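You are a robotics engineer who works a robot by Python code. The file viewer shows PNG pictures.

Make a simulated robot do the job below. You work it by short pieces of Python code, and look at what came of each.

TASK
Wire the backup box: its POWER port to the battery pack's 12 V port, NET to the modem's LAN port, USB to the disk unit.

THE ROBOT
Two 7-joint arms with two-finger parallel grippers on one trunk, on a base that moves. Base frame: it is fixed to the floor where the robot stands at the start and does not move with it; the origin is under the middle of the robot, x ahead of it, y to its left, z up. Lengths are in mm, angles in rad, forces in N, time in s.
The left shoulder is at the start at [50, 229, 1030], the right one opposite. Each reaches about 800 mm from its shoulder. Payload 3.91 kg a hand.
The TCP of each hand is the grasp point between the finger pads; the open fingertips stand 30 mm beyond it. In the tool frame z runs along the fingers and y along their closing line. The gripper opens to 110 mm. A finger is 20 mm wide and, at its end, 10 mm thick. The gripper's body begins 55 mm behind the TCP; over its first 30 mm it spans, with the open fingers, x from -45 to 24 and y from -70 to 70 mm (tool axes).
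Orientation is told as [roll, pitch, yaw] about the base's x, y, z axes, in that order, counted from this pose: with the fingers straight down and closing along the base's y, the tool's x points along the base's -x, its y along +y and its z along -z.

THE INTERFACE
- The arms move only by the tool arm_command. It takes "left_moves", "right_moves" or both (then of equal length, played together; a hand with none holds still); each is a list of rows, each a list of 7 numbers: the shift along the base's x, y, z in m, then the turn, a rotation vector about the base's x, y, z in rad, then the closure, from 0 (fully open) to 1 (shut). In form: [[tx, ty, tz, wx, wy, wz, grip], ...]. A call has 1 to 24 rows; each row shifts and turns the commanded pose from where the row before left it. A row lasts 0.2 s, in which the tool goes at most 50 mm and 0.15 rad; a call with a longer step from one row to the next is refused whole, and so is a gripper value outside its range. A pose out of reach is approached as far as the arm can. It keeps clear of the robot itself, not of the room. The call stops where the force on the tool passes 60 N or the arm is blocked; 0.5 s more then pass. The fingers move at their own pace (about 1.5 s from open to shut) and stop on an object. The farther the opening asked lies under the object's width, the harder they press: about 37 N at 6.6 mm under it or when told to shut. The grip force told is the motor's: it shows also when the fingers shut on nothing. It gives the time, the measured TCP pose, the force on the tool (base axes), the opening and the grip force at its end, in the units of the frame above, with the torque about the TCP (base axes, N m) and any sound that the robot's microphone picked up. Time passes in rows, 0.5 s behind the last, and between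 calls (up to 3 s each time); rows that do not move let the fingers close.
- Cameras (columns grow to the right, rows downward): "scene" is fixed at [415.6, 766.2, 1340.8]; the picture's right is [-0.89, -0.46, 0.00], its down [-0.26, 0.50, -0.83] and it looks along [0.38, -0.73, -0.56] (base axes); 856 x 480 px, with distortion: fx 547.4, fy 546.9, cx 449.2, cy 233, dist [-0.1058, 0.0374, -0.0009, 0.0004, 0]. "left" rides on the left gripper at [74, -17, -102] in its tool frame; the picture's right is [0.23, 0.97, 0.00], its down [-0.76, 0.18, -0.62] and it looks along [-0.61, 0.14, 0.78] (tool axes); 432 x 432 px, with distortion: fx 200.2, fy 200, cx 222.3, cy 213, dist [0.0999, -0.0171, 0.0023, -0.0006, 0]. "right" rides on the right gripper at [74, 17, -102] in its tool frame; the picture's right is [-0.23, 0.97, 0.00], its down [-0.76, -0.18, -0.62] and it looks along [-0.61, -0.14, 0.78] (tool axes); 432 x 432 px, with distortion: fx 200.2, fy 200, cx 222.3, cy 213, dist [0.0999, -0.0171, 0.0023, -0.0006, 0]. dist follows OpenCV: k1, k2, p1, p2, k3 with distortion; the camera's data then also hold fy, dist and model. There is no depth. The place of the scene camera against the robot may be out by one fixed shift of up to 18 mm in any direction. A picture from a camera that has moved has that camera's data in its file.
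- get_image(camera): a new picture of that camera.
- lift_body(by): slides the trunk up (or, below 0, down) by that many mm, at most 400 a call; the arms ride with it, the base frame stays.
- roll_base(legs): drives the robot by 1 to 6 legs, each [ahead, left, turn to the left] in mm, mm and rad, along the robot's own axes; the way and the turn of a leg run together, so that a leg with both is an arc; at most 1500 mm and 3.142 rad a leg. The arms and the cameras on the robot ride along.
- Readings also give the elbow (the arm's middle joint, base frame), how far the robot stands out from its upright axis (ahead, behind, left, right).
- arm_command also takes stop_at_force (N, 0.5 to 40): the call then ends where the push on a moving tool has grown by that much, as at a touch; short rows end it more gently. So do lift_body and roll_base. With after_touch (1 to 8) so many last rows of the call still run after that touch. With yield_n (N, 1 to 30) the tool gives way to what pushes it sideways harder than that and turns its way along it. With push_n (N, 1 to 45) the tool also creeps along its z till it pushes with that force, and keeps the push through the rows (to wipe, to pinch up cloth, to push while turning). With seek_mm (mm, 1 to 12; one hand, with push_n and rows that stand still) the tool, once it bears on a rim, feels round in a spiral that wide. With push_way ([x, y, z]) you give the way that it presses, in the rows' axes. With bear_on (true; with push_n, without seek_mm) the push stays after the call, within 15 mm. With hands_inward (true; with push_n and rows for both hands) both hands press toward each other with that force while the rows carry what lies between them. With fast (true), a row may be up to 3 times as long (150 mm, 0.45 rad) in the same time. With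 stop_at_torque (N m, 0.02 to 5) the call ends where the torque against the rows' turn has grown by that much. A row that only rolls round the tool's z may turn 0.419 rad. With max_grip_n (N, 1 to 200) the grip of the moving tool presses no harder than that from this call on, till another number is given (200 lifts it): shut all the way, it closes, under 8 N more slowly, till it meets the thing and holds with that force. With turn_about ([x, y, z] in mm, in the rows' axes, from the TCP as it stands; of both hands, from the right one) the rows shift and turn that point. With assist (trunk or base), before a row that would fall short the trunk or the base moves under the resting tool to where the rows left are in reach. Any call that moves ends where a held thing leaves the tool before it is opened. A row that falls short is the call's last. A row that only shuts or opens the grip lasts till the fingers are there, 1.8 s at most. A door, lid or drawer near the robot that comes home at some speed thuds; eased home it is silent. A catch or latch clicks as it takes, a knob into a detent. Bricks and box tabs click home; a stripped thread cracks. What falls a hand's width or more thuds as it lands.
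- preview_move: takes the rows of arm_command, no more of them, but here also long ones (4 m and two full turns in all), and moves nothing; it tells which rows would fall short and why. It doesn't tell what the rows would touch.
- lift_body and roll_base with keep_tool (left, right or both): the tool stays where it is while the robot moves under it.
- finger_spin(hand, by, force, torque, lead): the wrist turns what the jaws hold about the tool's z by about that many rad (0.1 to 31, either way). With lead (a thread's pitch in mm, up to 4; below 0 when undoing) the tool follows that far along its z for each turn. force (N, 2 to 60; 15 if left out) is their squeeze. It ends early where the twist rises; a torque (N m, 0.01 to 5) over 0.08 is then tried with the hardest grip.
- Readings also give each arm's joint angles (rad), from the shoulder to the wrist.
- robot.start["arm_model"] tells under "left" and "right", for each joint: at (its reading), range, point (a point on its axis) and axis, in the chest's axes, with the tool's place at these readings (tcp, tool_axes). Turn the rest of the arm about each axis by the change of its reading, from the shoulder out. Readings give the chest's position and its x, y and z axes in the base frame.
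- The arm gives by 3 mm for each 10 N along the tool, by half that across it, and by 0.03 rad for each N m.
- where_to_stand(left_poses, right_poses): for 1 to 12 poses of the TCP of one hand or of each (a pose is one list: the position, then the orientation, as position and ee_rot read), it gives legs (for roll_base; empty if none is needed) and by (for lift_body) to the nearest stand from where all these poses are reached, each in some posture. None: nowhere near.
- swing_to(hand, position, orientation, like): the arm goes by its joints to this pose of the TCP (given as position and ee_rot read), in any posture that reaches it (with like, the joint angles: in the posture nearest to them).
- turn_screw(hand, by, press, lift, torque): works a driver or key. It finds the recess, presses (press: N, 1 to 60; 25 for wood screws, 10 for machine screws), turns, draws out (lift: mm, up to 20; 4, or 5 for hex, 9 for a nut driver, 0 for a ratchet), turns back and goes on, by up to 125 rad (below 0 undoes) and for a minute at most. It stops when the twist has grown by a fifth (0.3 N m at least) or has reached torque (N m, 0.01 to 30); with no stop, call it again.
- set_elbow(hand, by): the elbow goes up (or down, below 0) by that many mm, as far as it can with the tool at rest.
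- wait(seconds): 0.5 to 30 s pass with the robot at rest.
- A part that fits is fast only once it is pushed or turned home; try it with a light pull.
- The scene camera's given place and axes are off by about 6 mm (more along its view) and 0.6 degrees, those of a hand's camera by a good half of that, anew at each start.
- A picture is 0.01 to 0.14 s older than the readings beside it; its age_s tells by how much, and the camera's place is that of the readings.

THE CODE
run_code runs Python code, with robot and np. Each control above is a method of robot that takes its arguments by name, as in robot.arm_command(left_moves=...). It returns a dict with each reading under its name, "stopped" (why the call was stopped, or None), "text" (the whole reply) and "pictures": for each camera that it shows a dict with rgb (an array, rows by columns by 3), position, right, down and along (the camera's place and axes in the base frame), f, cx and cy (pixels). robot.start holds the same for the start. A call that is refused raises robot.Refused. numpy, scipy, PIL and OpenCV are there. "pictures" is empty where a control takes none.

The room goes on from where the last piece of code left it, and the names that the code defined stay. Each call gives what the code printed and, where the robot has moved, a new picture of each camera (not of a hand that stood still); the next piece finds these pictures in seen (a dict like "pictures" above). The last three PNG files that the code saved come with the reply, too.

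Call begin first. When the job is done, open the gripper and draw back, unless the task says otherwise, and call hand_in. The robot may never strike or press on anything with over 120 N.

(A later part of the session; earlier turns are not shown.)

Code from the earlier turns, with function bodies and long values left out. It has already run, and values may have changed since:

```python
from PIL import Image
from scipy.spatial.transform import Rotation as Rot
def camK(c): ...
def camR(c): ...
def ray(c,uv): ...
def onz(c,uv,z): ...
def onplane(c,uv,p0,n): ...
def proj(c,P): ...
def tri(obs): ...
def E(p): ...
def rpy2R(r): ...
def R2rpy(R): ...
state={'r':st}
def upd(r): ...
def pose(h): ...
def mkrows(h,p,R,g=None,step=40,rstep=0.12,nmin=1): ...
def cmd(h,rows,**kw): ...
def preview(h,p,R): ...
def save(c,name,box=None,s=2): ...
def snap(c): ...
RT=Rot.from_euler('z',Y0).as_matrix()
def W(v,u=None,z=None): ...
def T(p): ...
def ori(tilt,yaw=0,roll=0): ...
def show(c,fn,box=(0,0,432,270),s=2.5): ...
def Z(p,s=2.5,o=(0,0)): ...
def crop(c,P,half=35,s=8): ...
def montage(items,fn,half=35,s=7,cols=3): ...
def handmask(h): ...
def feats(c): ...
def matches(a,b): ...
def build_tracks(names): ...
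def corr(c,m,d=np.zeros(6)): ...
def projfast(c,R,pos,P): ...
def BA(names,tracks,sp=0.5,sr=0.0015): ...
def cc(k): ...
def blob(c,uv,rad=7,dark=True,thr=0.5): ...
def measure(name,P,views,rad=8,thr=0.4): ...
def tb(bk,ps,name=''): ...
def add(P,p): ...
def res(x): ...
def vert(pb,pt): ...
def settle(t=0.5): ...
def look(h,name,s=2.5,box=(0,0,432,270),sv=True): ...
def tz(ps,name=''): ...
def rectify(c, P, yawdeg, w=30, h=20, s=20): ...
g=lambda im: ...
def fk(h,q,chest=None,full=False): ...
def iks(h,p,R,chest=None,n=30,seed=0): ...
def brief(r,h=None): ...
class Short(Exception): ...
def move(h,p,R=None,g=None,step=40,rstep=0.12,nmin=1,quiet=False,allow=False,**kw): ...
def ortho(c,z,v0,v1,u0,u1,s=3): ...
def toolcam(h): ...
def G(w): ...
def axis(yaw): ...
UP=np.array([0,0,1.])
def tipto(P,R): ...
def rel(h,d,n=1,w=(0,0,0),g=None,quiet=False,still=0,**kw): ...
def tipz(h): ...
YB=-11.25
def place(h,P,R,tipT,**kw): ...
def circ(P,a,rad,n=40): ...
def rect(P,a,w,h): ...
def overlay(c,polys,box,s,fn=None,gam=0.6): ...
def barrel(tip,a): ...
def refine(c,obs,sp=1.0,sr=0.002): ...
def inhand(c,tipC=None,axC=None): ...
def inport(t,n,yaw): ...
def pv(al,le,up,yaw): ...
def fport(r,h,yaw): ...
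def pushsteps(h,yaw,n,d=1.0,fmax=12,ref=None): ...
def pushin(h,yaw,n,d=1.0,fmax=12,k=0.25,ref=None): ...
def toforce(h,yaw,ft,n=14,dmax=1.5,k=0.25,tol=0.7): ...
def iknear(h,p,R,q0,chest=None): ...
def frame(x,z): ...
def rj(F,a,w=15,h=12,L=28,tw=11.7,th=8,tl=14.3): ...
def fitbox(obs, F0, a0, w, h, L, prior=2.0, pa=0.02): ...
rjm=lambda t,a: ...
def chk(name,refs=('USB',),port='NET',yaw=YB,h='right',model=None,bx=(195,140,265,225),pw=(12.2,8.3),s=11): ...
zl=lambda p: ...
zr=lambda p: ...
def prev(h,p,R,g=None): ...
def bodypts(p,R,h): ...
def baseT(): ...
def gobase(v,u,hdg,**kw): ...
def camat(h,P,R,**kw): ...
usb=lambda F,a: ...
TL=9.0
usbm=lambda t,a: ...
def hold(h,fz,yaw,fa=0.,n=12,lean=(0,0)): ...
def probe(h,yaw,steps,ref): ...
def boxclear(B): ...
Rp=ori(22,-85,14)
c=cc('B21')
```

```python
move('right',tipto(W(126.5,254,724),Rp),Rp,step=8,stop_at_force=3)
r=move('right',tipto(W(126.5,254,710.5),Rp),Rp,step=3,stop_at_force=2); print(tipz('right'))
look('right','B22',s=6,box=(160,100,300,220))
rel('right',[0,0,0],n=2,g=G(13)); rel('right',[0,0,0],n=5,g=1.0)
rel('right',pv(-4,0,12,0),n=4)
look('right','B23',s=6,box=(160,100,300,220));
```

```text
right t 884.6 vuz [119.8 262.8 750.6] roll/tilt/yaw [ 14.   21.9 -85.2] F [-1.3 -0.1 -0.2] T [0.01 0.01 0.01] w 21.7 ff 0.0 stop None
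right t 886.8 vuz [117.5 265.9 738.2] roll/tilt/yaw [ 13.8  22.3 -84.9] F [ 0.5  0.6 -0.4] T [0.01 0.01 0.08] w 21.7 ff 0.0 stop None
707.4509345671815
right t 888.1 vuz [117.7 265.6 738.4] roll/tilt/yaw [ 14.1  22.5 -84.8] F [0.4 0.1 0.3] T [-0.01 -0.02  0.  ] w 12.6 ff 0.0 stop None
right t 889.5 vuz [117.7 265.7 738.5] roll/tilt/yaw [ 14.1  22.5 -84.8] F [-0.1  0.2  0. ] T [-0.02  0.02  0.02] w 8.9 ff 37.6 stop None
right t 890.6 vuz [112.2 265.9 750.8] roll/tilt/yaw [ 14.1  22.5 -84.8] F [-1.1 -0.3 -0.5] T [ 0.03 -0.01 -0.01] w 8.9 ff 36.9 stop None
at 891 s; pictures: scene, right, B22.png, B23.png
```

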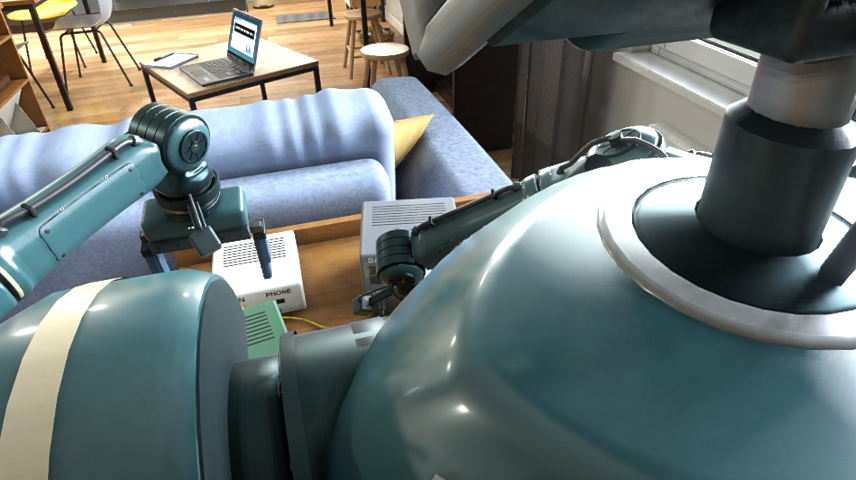

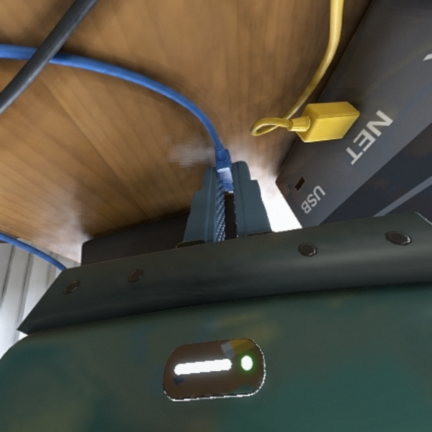

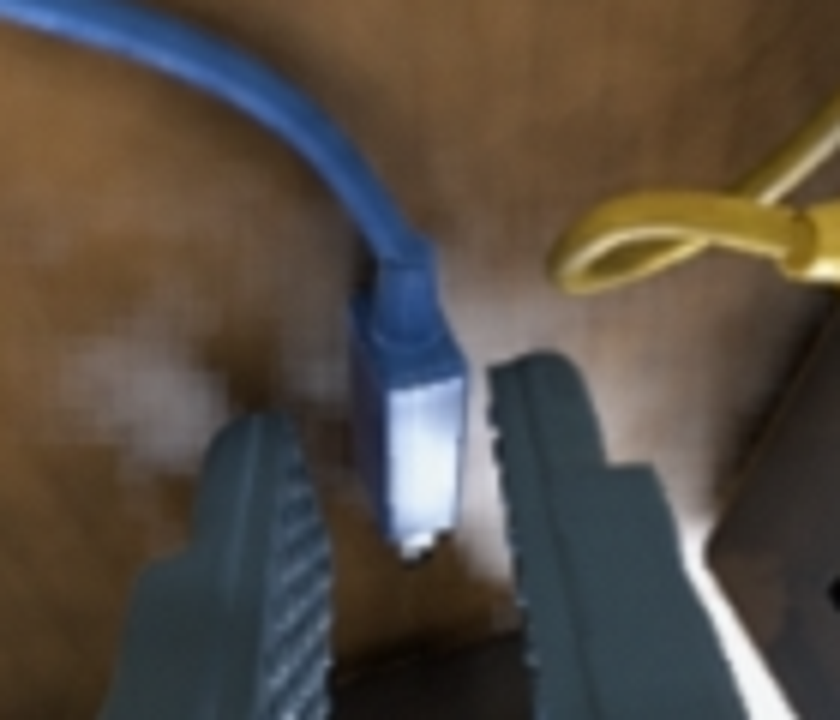

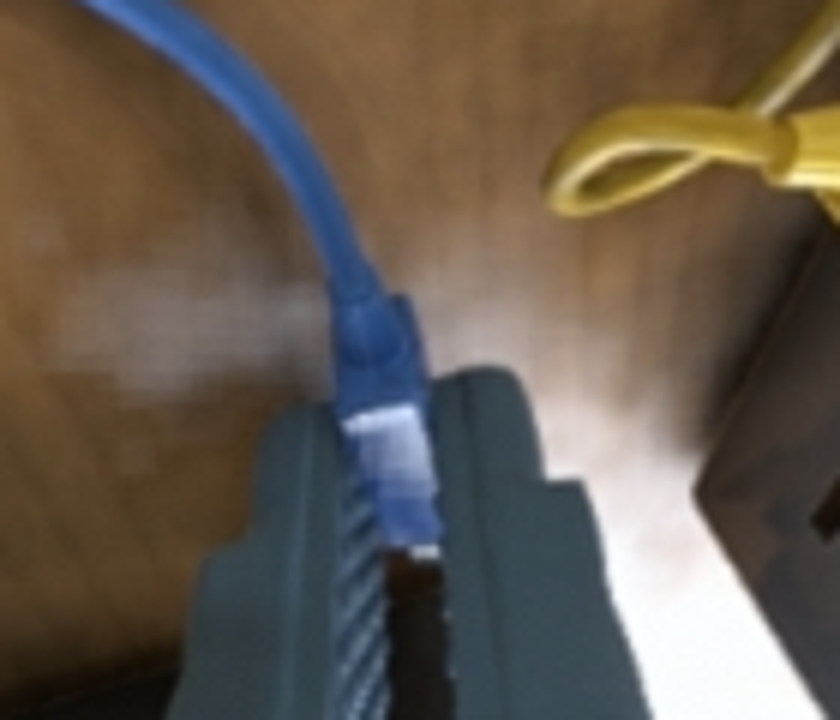

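```python
Rq=ori(22,-76,0)
move('right',tipto(W(82,276,722),Rq),Rq,step=12,rstep=0.06,stop_at_force=4)
r=rel('right',[0,0,-14],n=14,stop_at_force=2); print(tipz('right'))
rel('right',[0,0,0],n=4,g=G(24))
rel('right',pv(0,0,30,0),n=4)
look('right','B24',s=6,box=(160,80,300,200)); c=cc('B24')
Image.fromarray(ortho(c,714,45,115,240,310,12)).save('o2.png')
```

```text
right t 893.0 vuz [ 78.7 284.9 749.7] roll/tilt/yaw [ -0.2  21.8 -76.2] F [0.1 0.1 0. ] T [-0.    0.01  0.01] w 8.9 ff 37.0 stop None
right t 896.2 vuz [ 79.8 286.7 738. ] roll/tilt/yaw [ -0.2  21.8 -76.2] F [-1.1  0.8  0.3] T [-0.02  0.05  0.02] w 8.9 ff 37.3 stop stopped in row 13 (right hand): the force on the tool changed by as much as was asked; the commanded pose now lies on the row's line, as far along as the tool got
   !! stopped in row 13 (right hand): the force on the tool changed by as much as was asked; the commanded pose now lies on the row's line, as far along as the tool got
706.4309816082066
right t 897.3 vuz [ 79.8 286.7 738. ] roll/tilt/yaw [ -0.2  21.8 -76.2] F [ 0.5  0.8 -0.2] T [-0.04  0.01 -0.02] w 23.8 ff 0.1 stop None
right t 898.6 vuz [ 79.5 285.2 769.3] roll/tilt/yaw [  0.   21.9 -76.2] F [-0.1 -0.4  0.3] T [-0.01 -0.02  0.  ] w 23.8 ff 0.1 stop None
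at 899 s; pictures: scene, right, B24.png, o2.png
```

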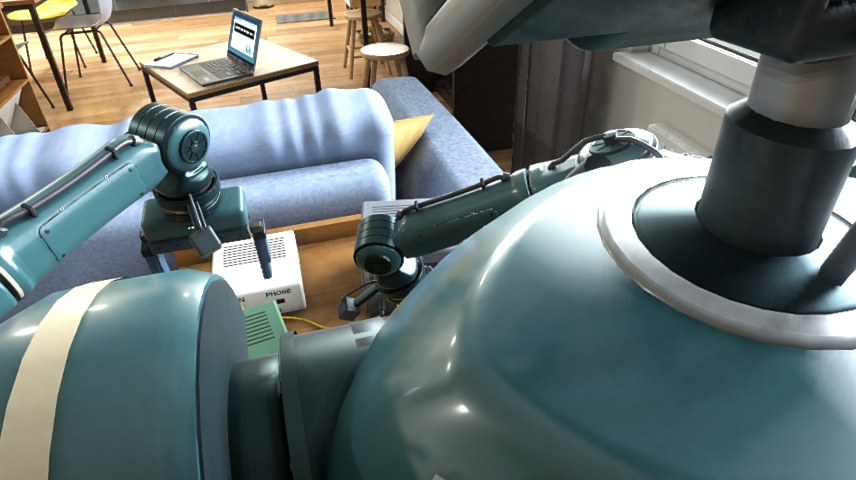

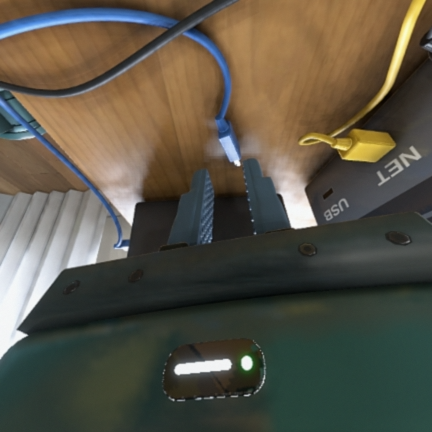

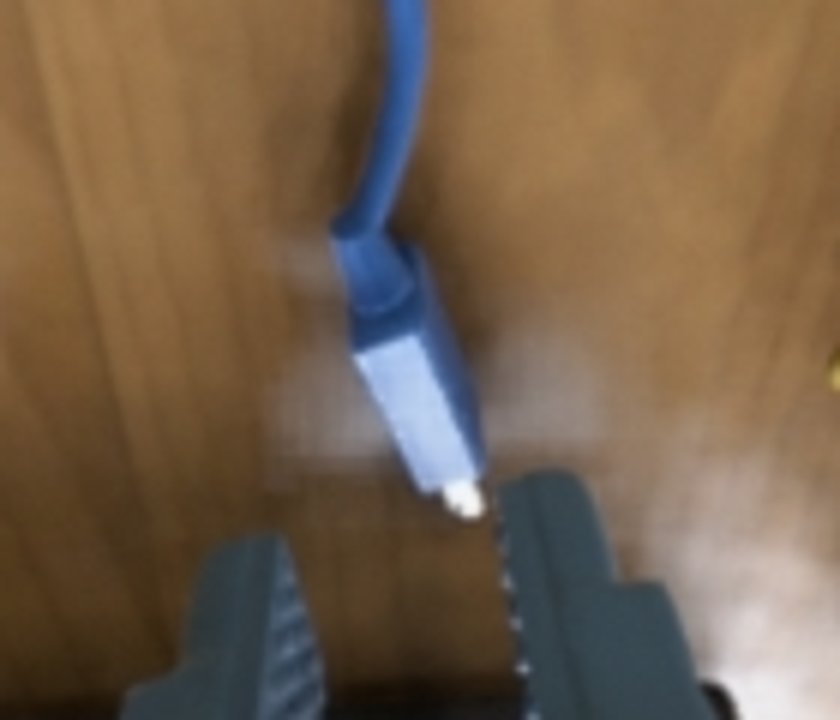

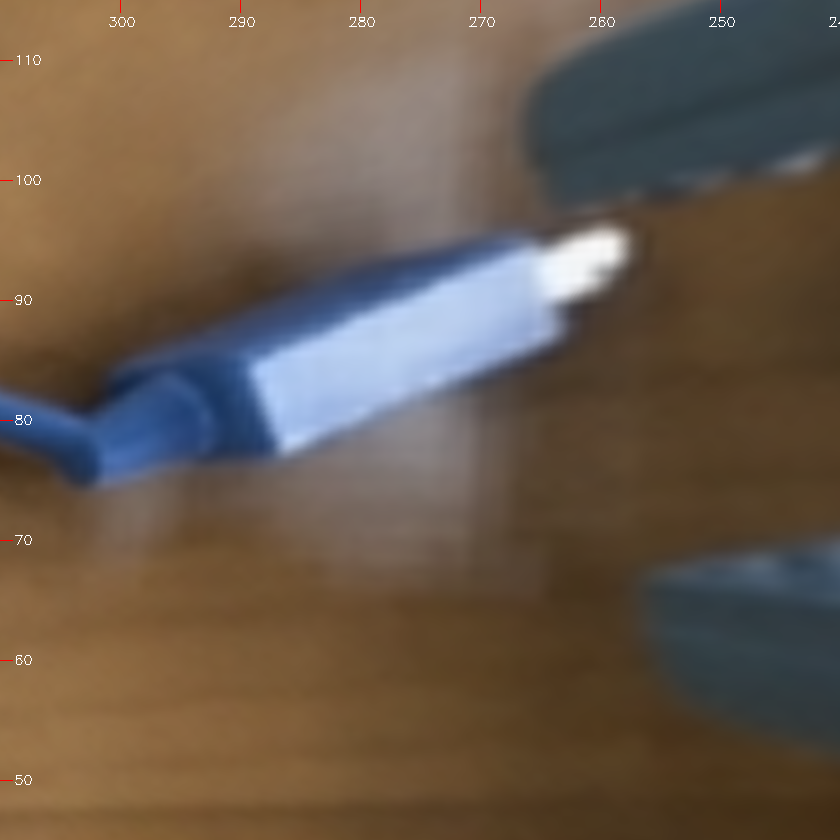

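```python
psi0=-67.2; F1=W(91,264.7,706)
Rg=ori(0,psi0+180); pg=tipto(np.r_[(F1+11.6*axis(psi0))[:2],704.5],Rg)
print(boxclear(bodypts(pg,Rg,'right')))
r=state['r']; cp=np.array(r['chest position']); cR=np.array(r['chest axes']).T; print(cp)
qg,e,m=iknear('right',pg,Rg,np.array(r['right_joint angles'])-[0,0,0,0,0,0,3.3]); print(np.round(qg,2),e,m)
ql=np.array(r['left_joint angles'])
for dz in (0,-80):
  ch=(cp+dz*UP,cR)
  for psi in (-67,-55,-40):
    for Fz in (840,880):
        F=W(55,290,Fz); R1=frame(axis(psi),axis(psi+90)); p1=F-R1@np.array([-11.6,0,26.5])
        q=qg
        for s in np.linspace(0.2,1,5):
            Ri=Rot.from_rotvec(s*Rot.from_matrix(R1@Rg.T).as_rotvec()).as_matrix()@Rg
            q,e,m=iknear('right',pg+s*(p1-pg),Ri,q,ch)
        R2=ori(23,psi); p2=F-16*axis(psi)-25*R2[:,2]; q2,e2,m2=iknear('left',p2,R2,ql,ch)
        print(dz,psi,Fz,np.round(q,2),round(e,1),round(m,2),'elbow',np.round(T(fk('right',q,ch,True)[2][3])),boxclear(bodypts(p1,R1,'right')),'L',round(e2,1),round(m2,2))
```

```text
{'backup': 24, 'disk': 10, 'batt': 155}
[ 367.8  618.9 1143.2]
[ 1.25  0.18 -1.8   1.1   1.4  -1.18 -0.98] 0.0019265106794559242 0.5852177105806613
0 -67 840 [ 0.71  0.59 -1.66  1.86 -1.04 -1.06  0.32] 0.0 0.65 elbow [-190.  -85.  938.] {'backup': 190, 'disk': 18, 'batt': 194} L 0.0 0.75
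0 -67 880 [ 0.77  0.62 -1.64  1.98 -0.93 -1.08  0.22] 0.0 0.53 elbow [-182.  -94.  953.] {'backup': 190, 'disk': 35, 'batt': 195} L 0.0 0.67
0 -55 840 [ 0.56  0.68 -1.42  1.84 -1.23 -0.66  0.43] 0.0 0.67 elbow [-225. -109.  931.] {'backup': 173, 'disk': 4, 'batt': 211} L 0.0 0.71
0 -55 880 [ 0.59  0.72 -1.37  1.97 -1.05 -0.65  0.25] 0.0 0.55 elbow [-224. -118.  940.] {'backup': 174, 'disk': 27, 'batt': 212} L 0.0 0.65
0 -40 840 [ 0.22  0.58 -0.82  1.75 -0.2   0.13 -0.83] 0.0 0.76 elbow [-293.  -86.  885.] {'backup': 138, 'disk': 0, 'batt': 231} L 0.0 0.65
0 -40 880 [ 0.28  0.64 -0.86  1.88 -0.21  0.02 -0.73] 0.0 0.64 elbow [-280. -103.  900.] {'backup': 138, 'disk': 26, 'batt': 232} L 0.0 0.58
-80 -67 840 [ 0.88  0.65 -1.68  2.09 -0.81 -1.14  0.16] 0.0 0.42 elbow [-164. -100.  897.] {'backup': 190, 'disk': 18, 'batt': 194} L 0.0 0.6
-80 -67 880 [ 0.97  0.66 -1.66  2.19 -0.69 -1.18  0.09] 0.0 0.32 elbow [-153. -104.  916.] {'backup': 190, 'disk': 35, 'batt': 195} L 0.0 0.53
-80 -55 840 [ 0.69  0.75 -1.4   2.08 -0.88 -0.7   0.14] 0.0 0.44 elbow [-208. -127.  881.] {'backup': 173, 'disk': 4, 'batt': 211} L 0.0 0.58
-80 -55 880 [ 0.78  0.78 -1.39  2.17 -0.7  -0.74  0.03] 0.0 0.34 elbow [-197. -133.  898.] {'backup': 174, 'disk': 27, 'batt': 212} L 0.0 0.51
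-80 -40 840 [ 0.37  0.71 -0.9   1.98 -0.19 -0.09 -0.66] 0.0 0.53 elbow [-262. -119.  839.] {'backup': 138, 'disk': 0, 'batt': 231} L 0.0 0.51
-80 -40 880 [ 0.49  0.77 -0.96  2.07 -0.16 -0.19 -0.58] 0.0 0.44 elbow [-242. -133.  862.] {'backup': 138, 'disk': 26, 'batt': 232} L 0.0 0.45
at 899 s; pictures: none, as the robot has not moved
```

```python
rel('right',pv(-10,10,90,0),n=4)
move('right',W(65,300,880),ori(5,-20),step=30)
move('right',W(65,300,880),ori(0,50),step=30)
move('right',W(70,290,870),Rg,g=G(18),step=30)
move('right',pg+35*UP,Rg,step=20,stop_at_force=5)
look('right','B25',s=6,box=(160,100,300,220)); c=cc('B25')
Image.fromarray(ortho(c,714,55,125,235,305,12)).save('o2.png')
```

```text
right t 900.2 vuz [ 69.7 296.8 858.4] roll/tilt/yaw [ -0.1  21.7 -76.1] F [ 0.7 -0.1 -0.1] T [ 0.02 -0.02  0.  ] w 23.8 ff 0.1 stop None
right t 902.7 vuz [ 64.2 299.5 880.6] roll/tilt/yaw [  0.1   5.3 -19.8] F [ 0.2  0.4 -0.2] T [-0.03 -0.01  0.01] w 23.8 ff 0.1 stop None
right t 905.4 vuz [ 66.5 299.7 879.2] roll/tilt/yaw [-0.1 -0.  49.9] F [-0.4 -0.7  0.4] T [ 0.02  0.01 -0.01] w 23.8 ff 0.1 stop None
right t 907.7 vuz [ 70.1 290.1 868.6] roll/tilt/yaw [ -0.1   0.1 112.7] F [0.8 0.5 1.2] T [ 0.01  0.01 -0.01] w 17.6 ff 0.0 stop None
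right t 912.4 vuz [ 94.1 255.8 770.9] roll/tilt/yaw [  0.3   0.1 112.4] F [-0.3 -0.  -0.1] T [-0.01 -0.   -0.02] w 17.6 ff 0.1 stop None
at 913 s; pictures: scene, right, B25.png, o2.png
```

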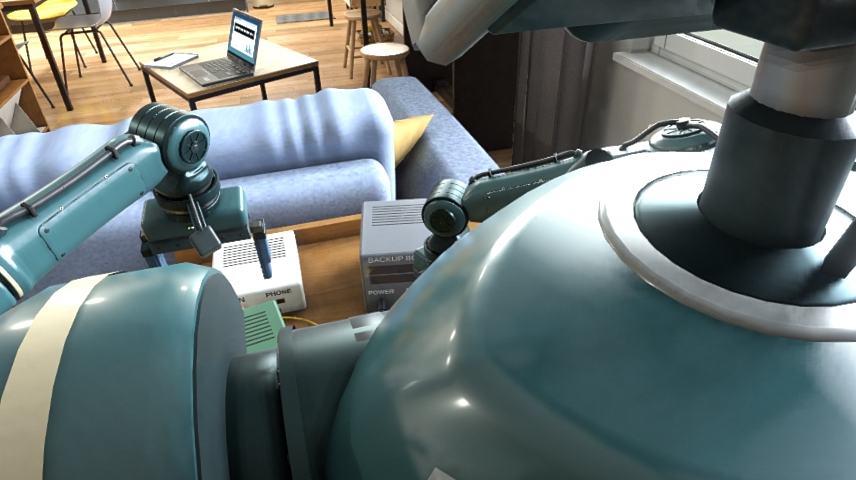

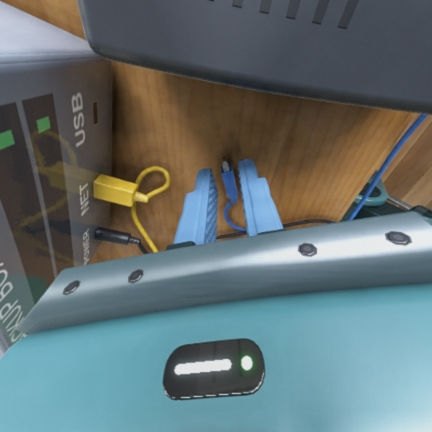

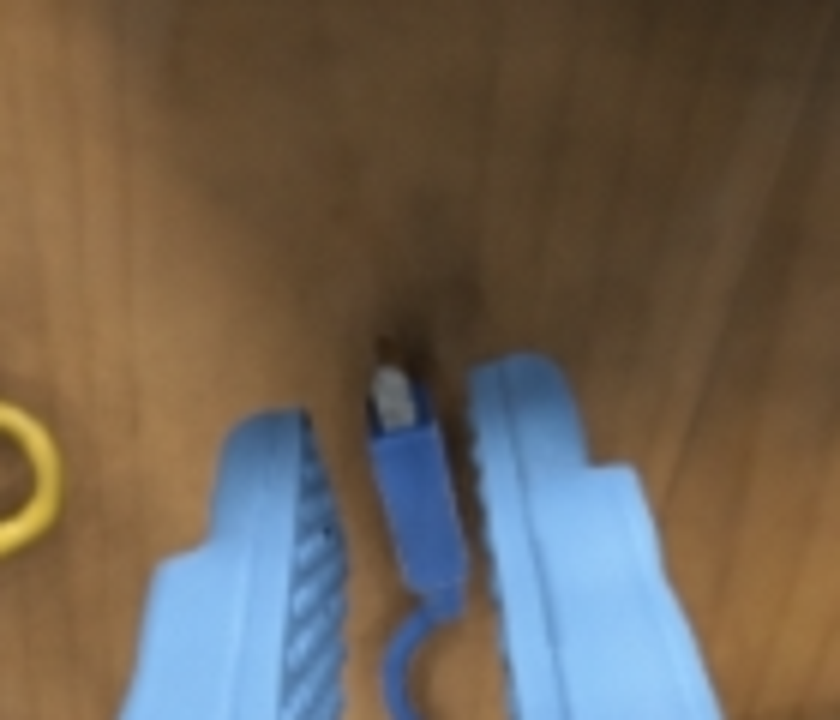

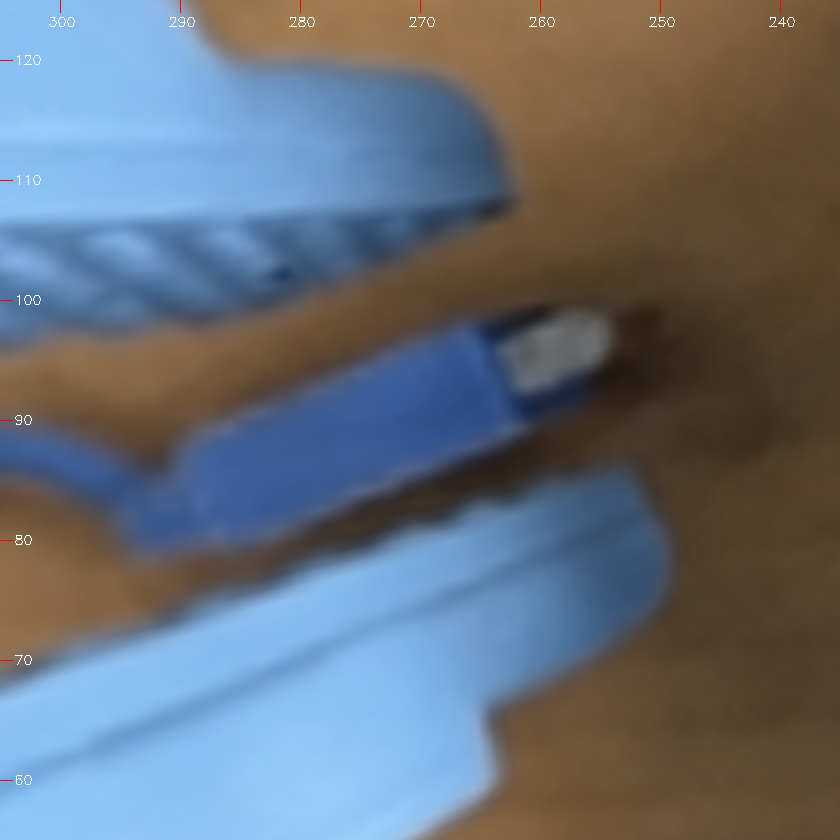

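```python
F1=W(92.8,263.8,706); pg=tipto(np.r_[(F1+11.3*axis(psi0))[:2],705.0],Rg)
move('right',pg+14*UP,Rg,step=7,stop_at_force=3)
r=move('right',pg,Rg,step=3,stop_at_force=2.5); print(tipz('right'))
look('right','B26',s=8,box=(180,130,280,220)); c=cc('B26')
p,R=pose('right'); print('F in tool',R.T@(F1-p))
overlay(c,rj(F1,axis(psi0),w=9,h=15.7,L=26.5,tw=4.4,th=12,tl=9),(195,150,265,220),12,'o1.png');
```

```text
right t 914.5 vuz [ 97.4 253.1 748. ] roll/tilt/yaw [ -0.2  -0.3 113.1] F [ 0.4 -0.3 -0.3] T [0.03 0.03 0.  ] w 17.6 ff 0.1 stop None
right t 915.9 vuz [ 97.2 252.9 736.5] roll/tilt/yaw [  0.2  -0.  113.2] F [-0.6 -0.1 -0.1] T [0.04 0.01 0.01] w 17.6 ff 0.1 stop None
706.5001349998987
F in tool [-11.455  -0.411  30.499]
at 916 s; pictures: scene, right, B26.png, o1.png
```

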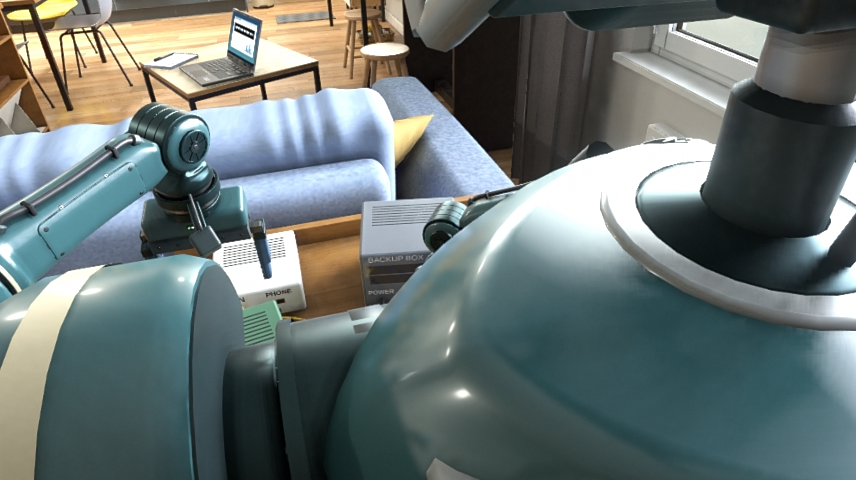

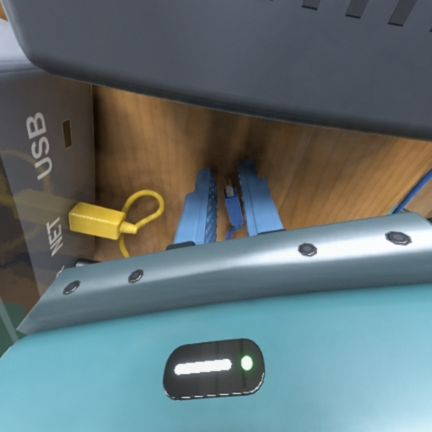

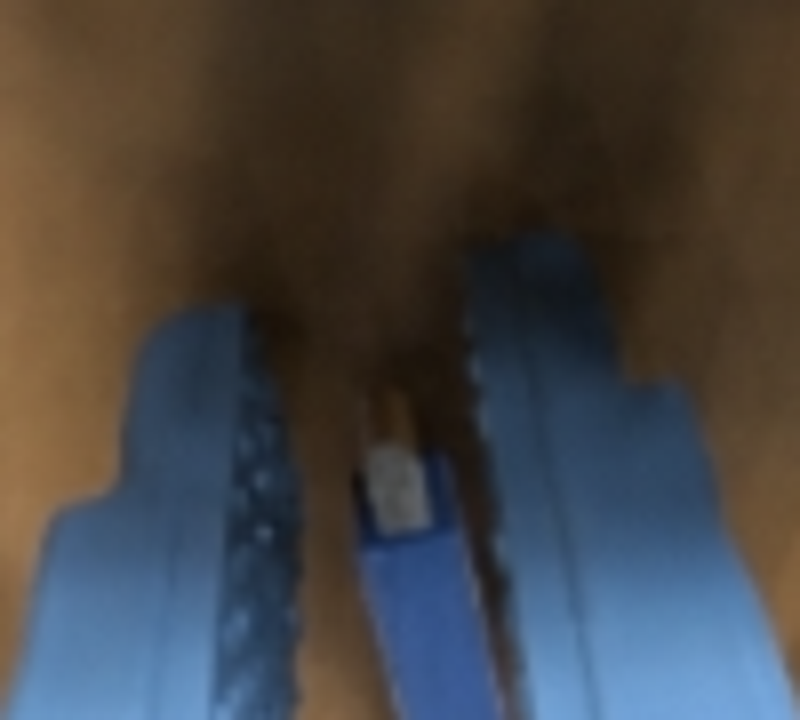

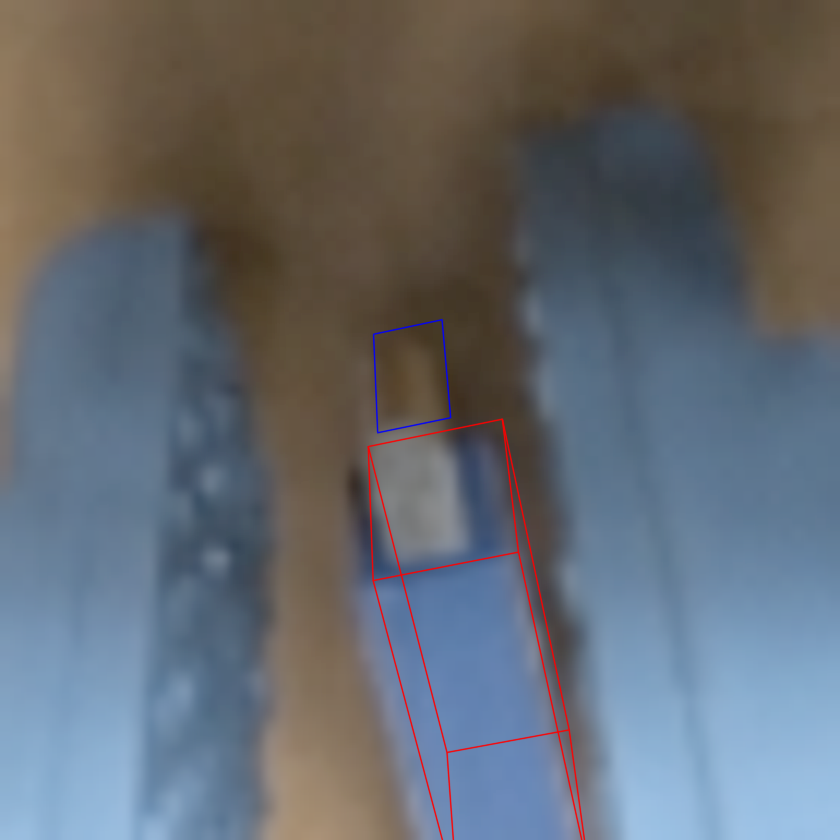

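```python
rel('right',[0,0,-1.5],still=2,quiet=True); print(tipz('right'))
rel('right',[0,0,0],n=3,g=G(7.5)); rel('right',[0,0,0],n=5,g=1.0)
look('right','B27',s=8,box=(180,130,280,220))
rel('right',pv(-5,10,30,0),n=6)
look('right','B28',s=8,box=(180,130,280,220));
```

```text
704.3001349998987
right t 918.1 vuz [ 98.6 253.  734.3] roll/tilt/yaw [  0.2  -0.  113.2] F [ 0.  -0.8 -0.2] T [-0.04  0.01  0.  ] w 7.5 ff 0.1 stop None
right t 919.5 vuz [ 98.6 252.9 734.3] roll/tilt/yaw [  0.2  -0.  113.2] F [-1.1  0.9  0.5] T [-0.01  0.01  0.01] w 3.3 ff 36.7 stop None
right t 921.7 vuz [ 91.  262.5 763. ] roll/tilt/yaw [  0.2  -0.  113.2] F [0.5 0.5 0.7] T [0.01 0.   0.02] w 3.3 ff 36.9 stop None
at 922 s; pictures: scene, right, B27.png, B28.png
```

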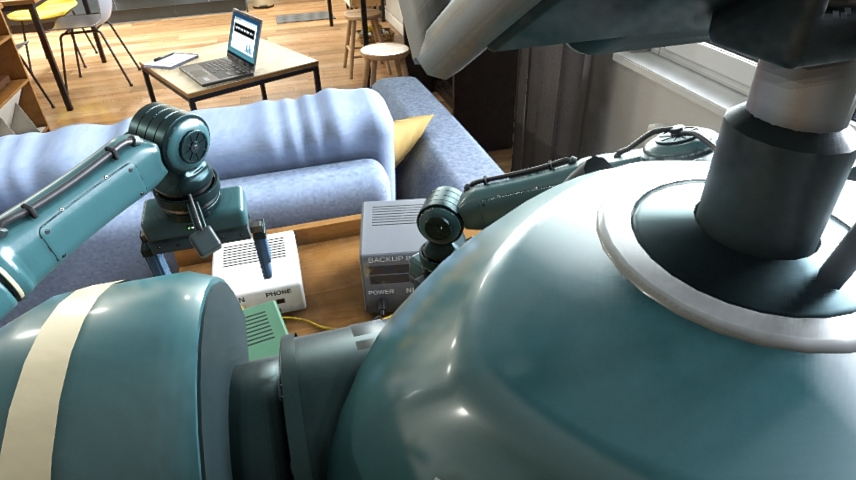

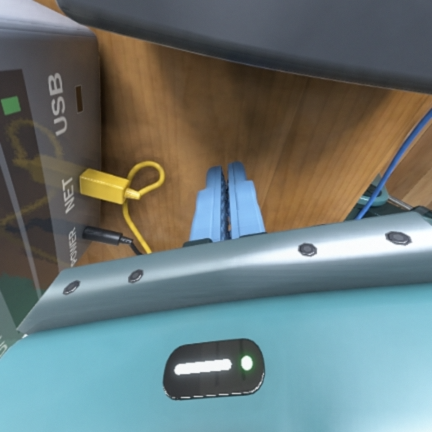

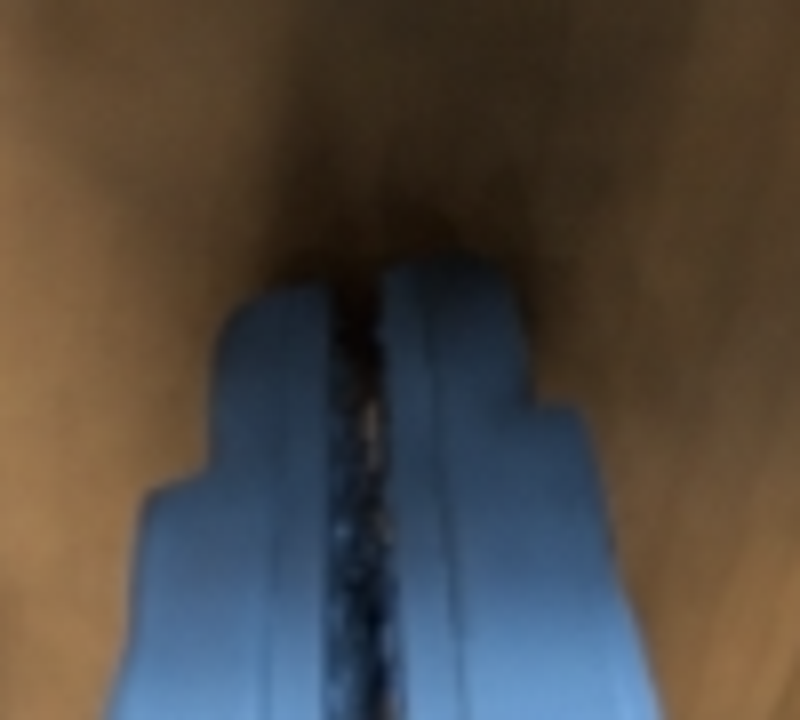

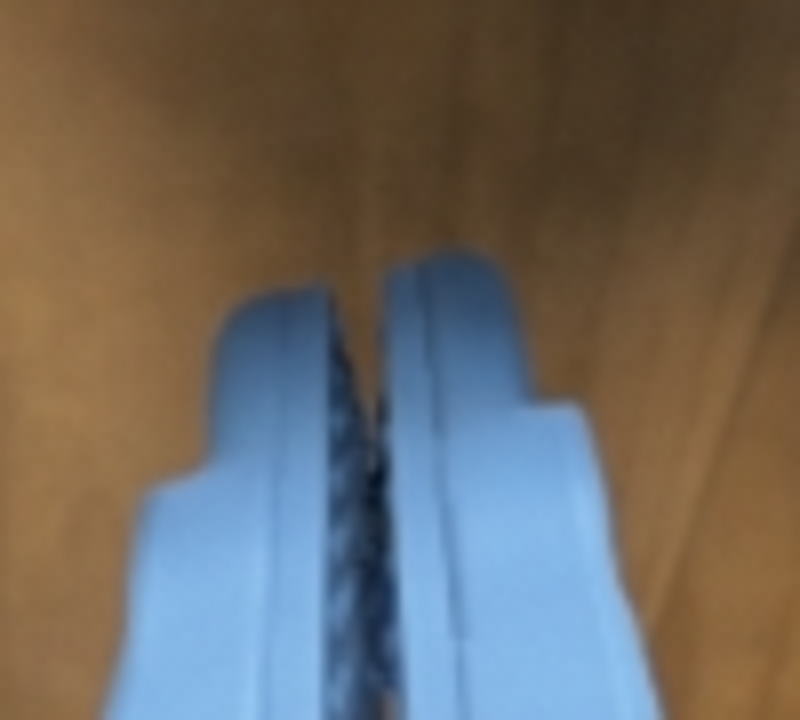

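```python
psi=-67.0; F=W(55,305,862); R1=frame(axis(psi),axis(psi+90)); FL=np.array([-12.0,0,26.0]); R2=ori(23,psi)
move('left',W(0,470,930),ori(10,psi),g=G(60),step=30)
place('right',W(65,295,810),Rg,FL,step=15,stop_at_force=4)
look('left','H0',s=2.5,box=(0,0,432,300));
```

```text
left t 924.6 vuz [ -1.6 470.1 930. ] roll/tilt/yaw [  0.2  10.  -67.1] F [ 0.4 -0.1  0.3] T [-0.01 -0.01  0.03] w 59.6 ff 0.1 stop None
right t 928.3 vuz [ 70.9 284.7 836.8] roll/tilt/yaw [  0.   -0.1 112.6] F [ 0.9  0.1 -1.2] T [-0.02 -0.02  0.01] w 3.3 ff 37.0 stop None
at 929 s; pictures: scene, right, left, H0.png
```

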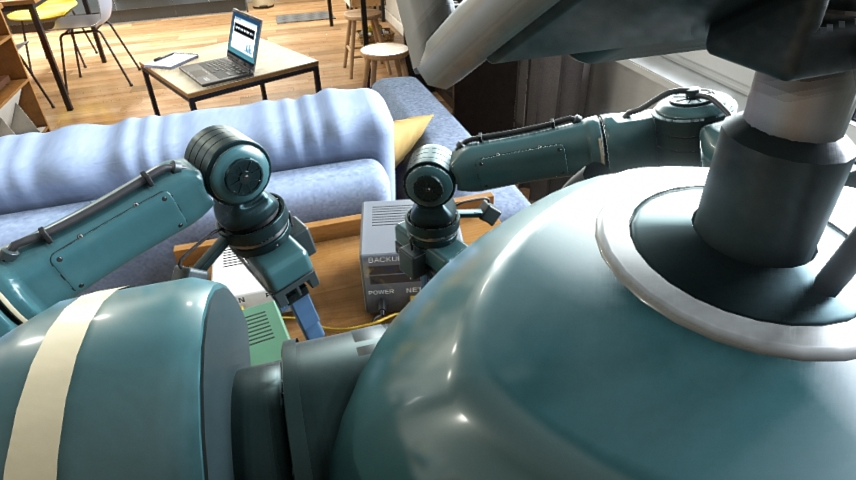

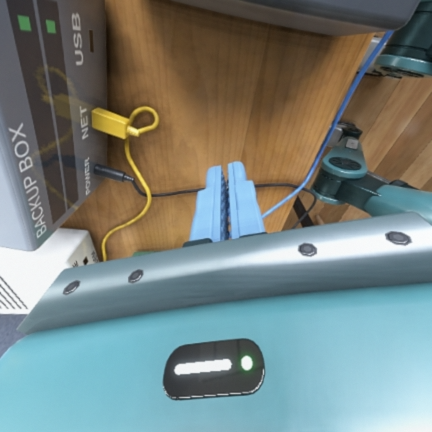

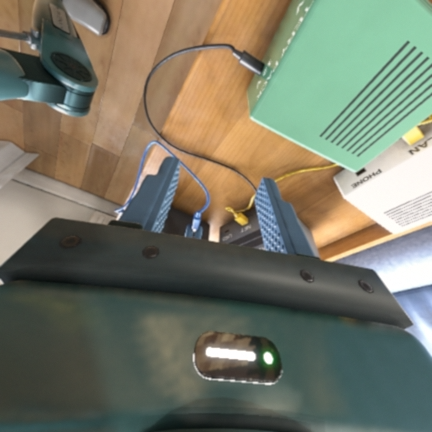

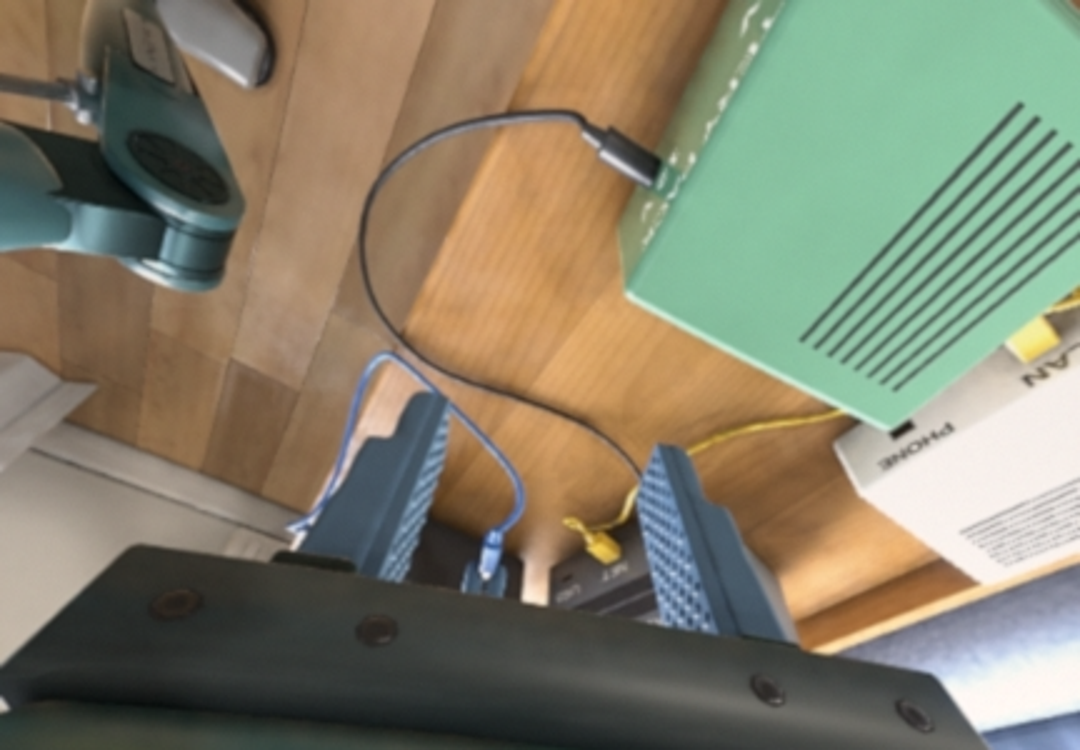

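```python
place('right',F,Rg,FL,step=15,stop_at_force=4)
w=Rot.from_matrix(R1@Rg.T).as_rotvec()
for s in (1/3,2/3,1):
    Ri=Rot.from_rotvec(s*w).as_matrix()@Rg
    r=place('right',F,Ri,FL,step=15,rstep=0.08,stop_at_force=6)
    print(boxclear(bodypts(*pose('right'),'right')))
    if r['stopped']: break
p,R=pose('right'); print(T(p+R@FL),np.round(RT.T@R,2))
p2=F-16*axis(psi)-25*R2[:,2]
move('left',p2-45*axis(psi)+55*UP,R2,g=G(34),step=20,stop_at_force=5)
look('left','H1',s=4,box=(110,50,340,250));
```

```text
right t 931.4 vuz [ 59.4 293.4 887.6] roll/tilt/yaw [  0.   -0.1 112.6] F [-0.4 -0.6 -0.5] T [-0.01  0.02  0.02] w 3.3 ff 36.9 stop None
right t 933.4 vuz [ 48.5 289.6 885.6] roll/tilt/yaw [-29.9   0.1 113.1] F [ 0.1  0.  -0.1] T [-0.04  0.01  0.02] w 3.3 ff 36.6 stop None
{'backup': 178, 'disk': 121, 'batt': 211}
right t 935.4 vuz [ 38.5 285.  874.6] roll/tilt/yaw [-59.8  -0.2 113.1] F [ 0.1 -0.4 -0.6] T [-0.01  0.01 -0.01] w 3.3 ff 36.8 stop None
{'backup': 198, 'disk': 69, 'batt': 200}
right t 937.3 vuz [ 34.1 284.7 860.9] roll/tilt/yaw [-90.6   0.1 113.2] F [0.4 0.2 0.5] T [-0.01 -0.   -0.04] w 3.3 ff 36.9 stop None
{'backup': 193, 'disk': 37, 'batt': 178}
[ 53.258 305.946 861.215] [[ 0.39  0.01  0.92]
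 [-0.92  0.01  0.39]
 [-0.   -1.    0.01]]
left t 942.2 vuz [ 28.1 370.2 940.2] roll/tilt/yaw [ -0.1  23.  -67. ] F [-0.4 -0.1 -0.1] T [ 0.   -0.01  0.  ] w 33.3 ff 0.1 stop None
at 943 s; pictures: scene, right, left, H1.png
```

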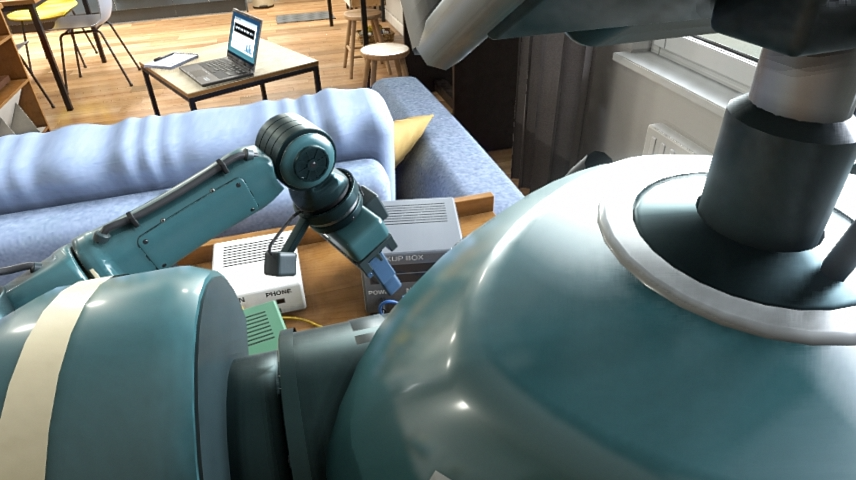

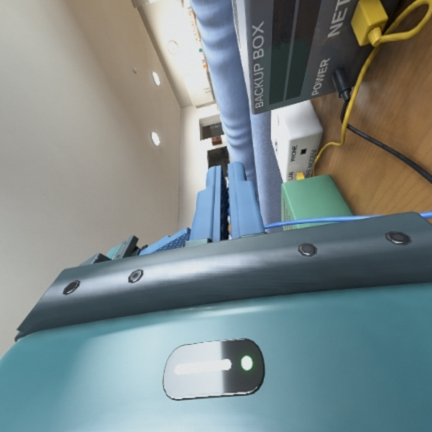

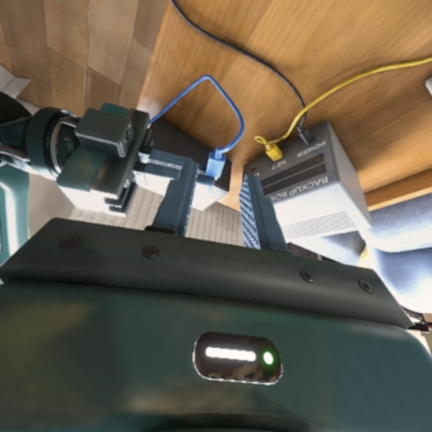

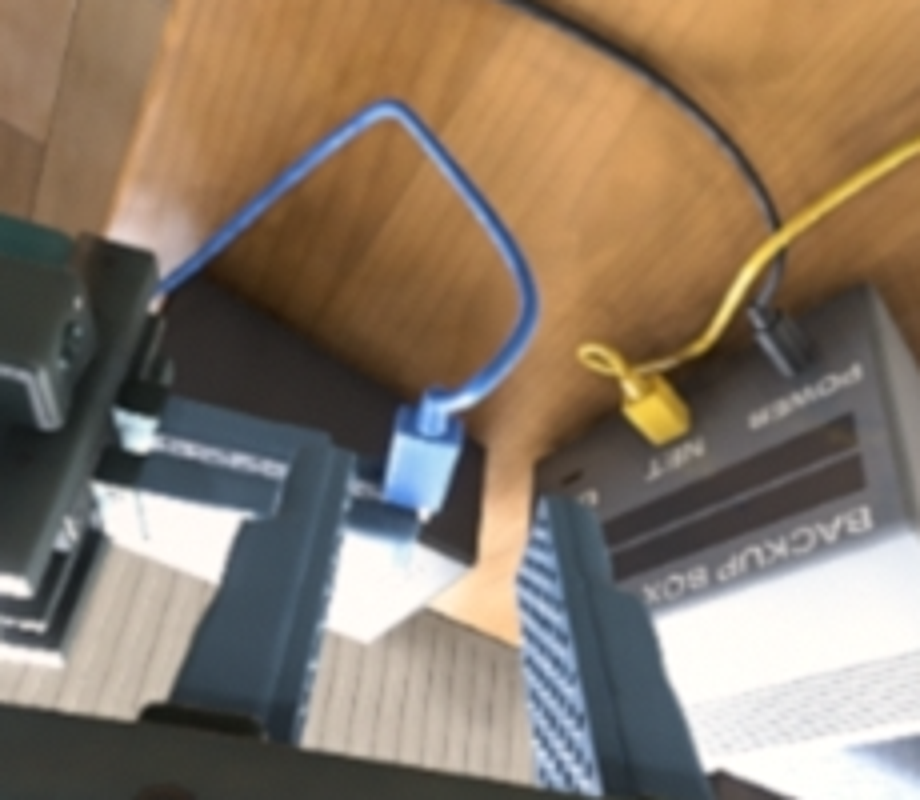

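```python
move('left',p2-8*axis(psi)+22*UP,R2,g=G(32),step=12,stop_at_force=3)
look('left','H2',sv=False); c=cc('H2'); p,R=pose('right'); Fe=p+R@FL; ae=R[:,0]
overlay(c,usbm(Fe+TL*ae,ae),(175,135,265,215),10,'o1.png');
c=cc('H1'); overlay(c,usbm(Fe+TL*ae,ae),(175,125,255,195),11,'o2.png');
print(T(Fe))
```

```text
left t 945.1 vuz [ 42.4 336.8 906. ] roll/tilt/yaw [ -0.2  22.9 -67.3] F [ 0.3 -0.3  0.3] T [-0.04  0.01 -0.02] w 31.8 ff 0.1 stop None
[ 53.258 305.805 861.239]
at 946 s; pictures: scene, left, o1.png, o2.png
```

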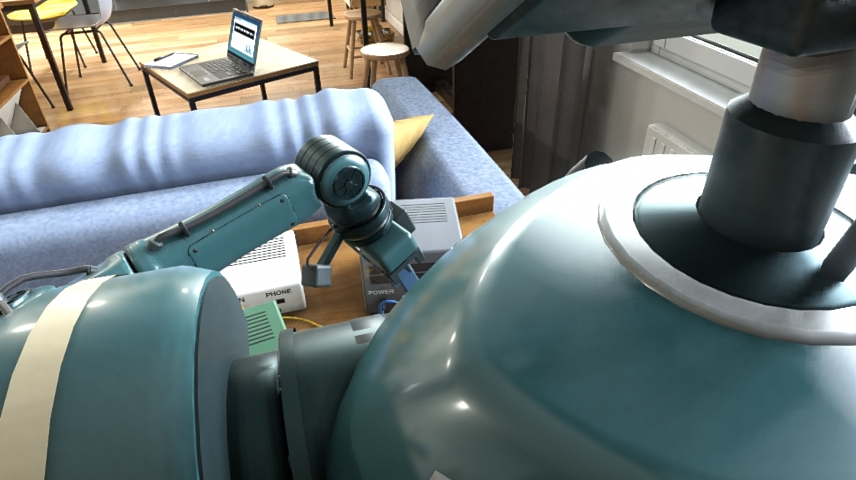

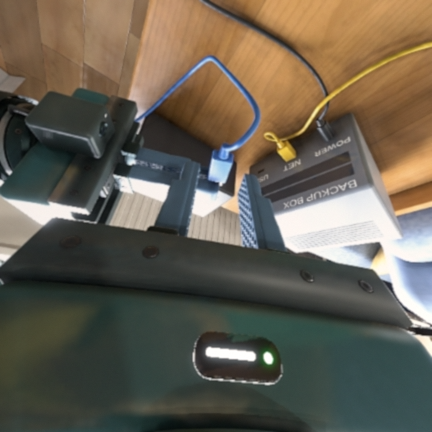

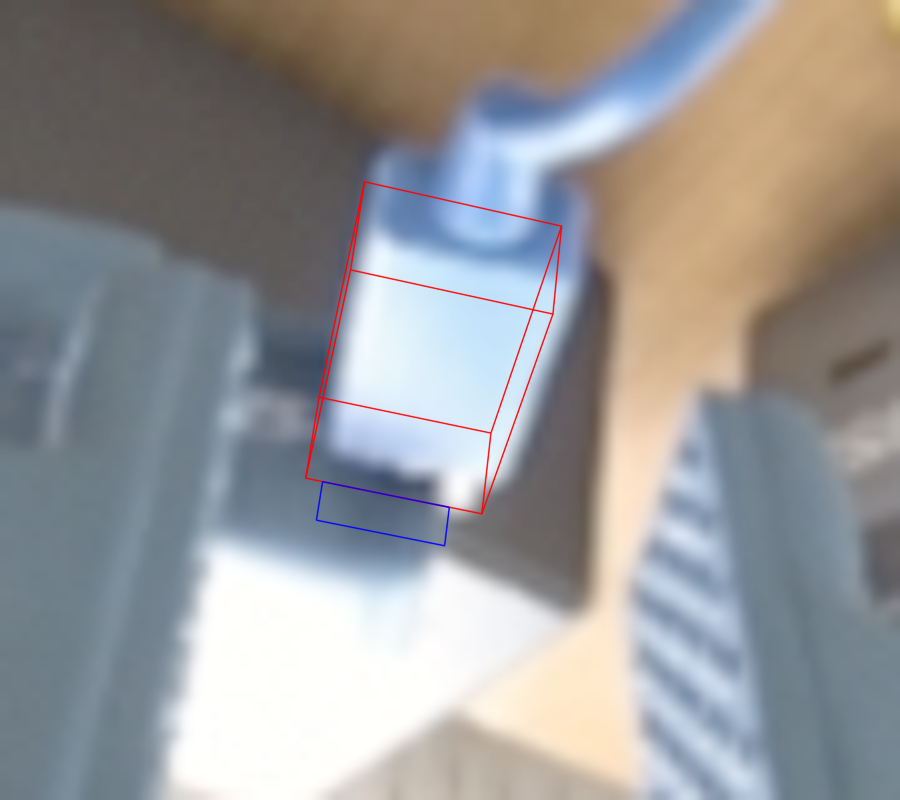

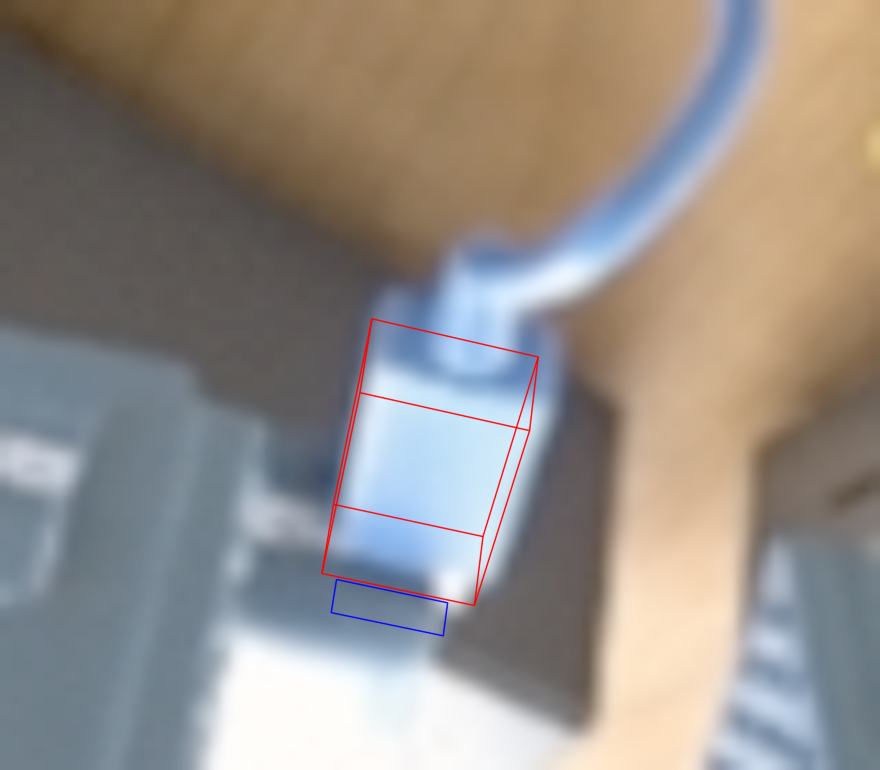

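```python
Fk=Fe+1.3*axis(psi+90)-0.5*axis(psi)
p2=Fk-16*axis(psi)-25*R2[:,2]
move('left',p2-3*axis(psi)+6*UP,R2,g=G(27),step=6,stop_at_force=2.5)
move('left',p2,R2,step=3,stop_at_force=2.5)
look('left','H3',s=9,box=(170,140,270,230));
```

```text
left t 946.6 vuz [ 43.1 331.8 891.3] roll/tilt/yaw [ -0.5  23.3 -66.7] F [-0.1 -0.4  0.5] T [ 0.02  0.02 -0.01] w 26.4 ff 0.0 stop None
left t 947.7 vuz [ 43.1 330.9 884.4] roll/tilt/yaw [ -0.1  22.9 -66.8] F [ 0.2  0.4 -0.8] T [0.   0.   0.02] w 26.4 ff 0.1 stop None
at 948 s; pictures: scene, left, H3.png
```

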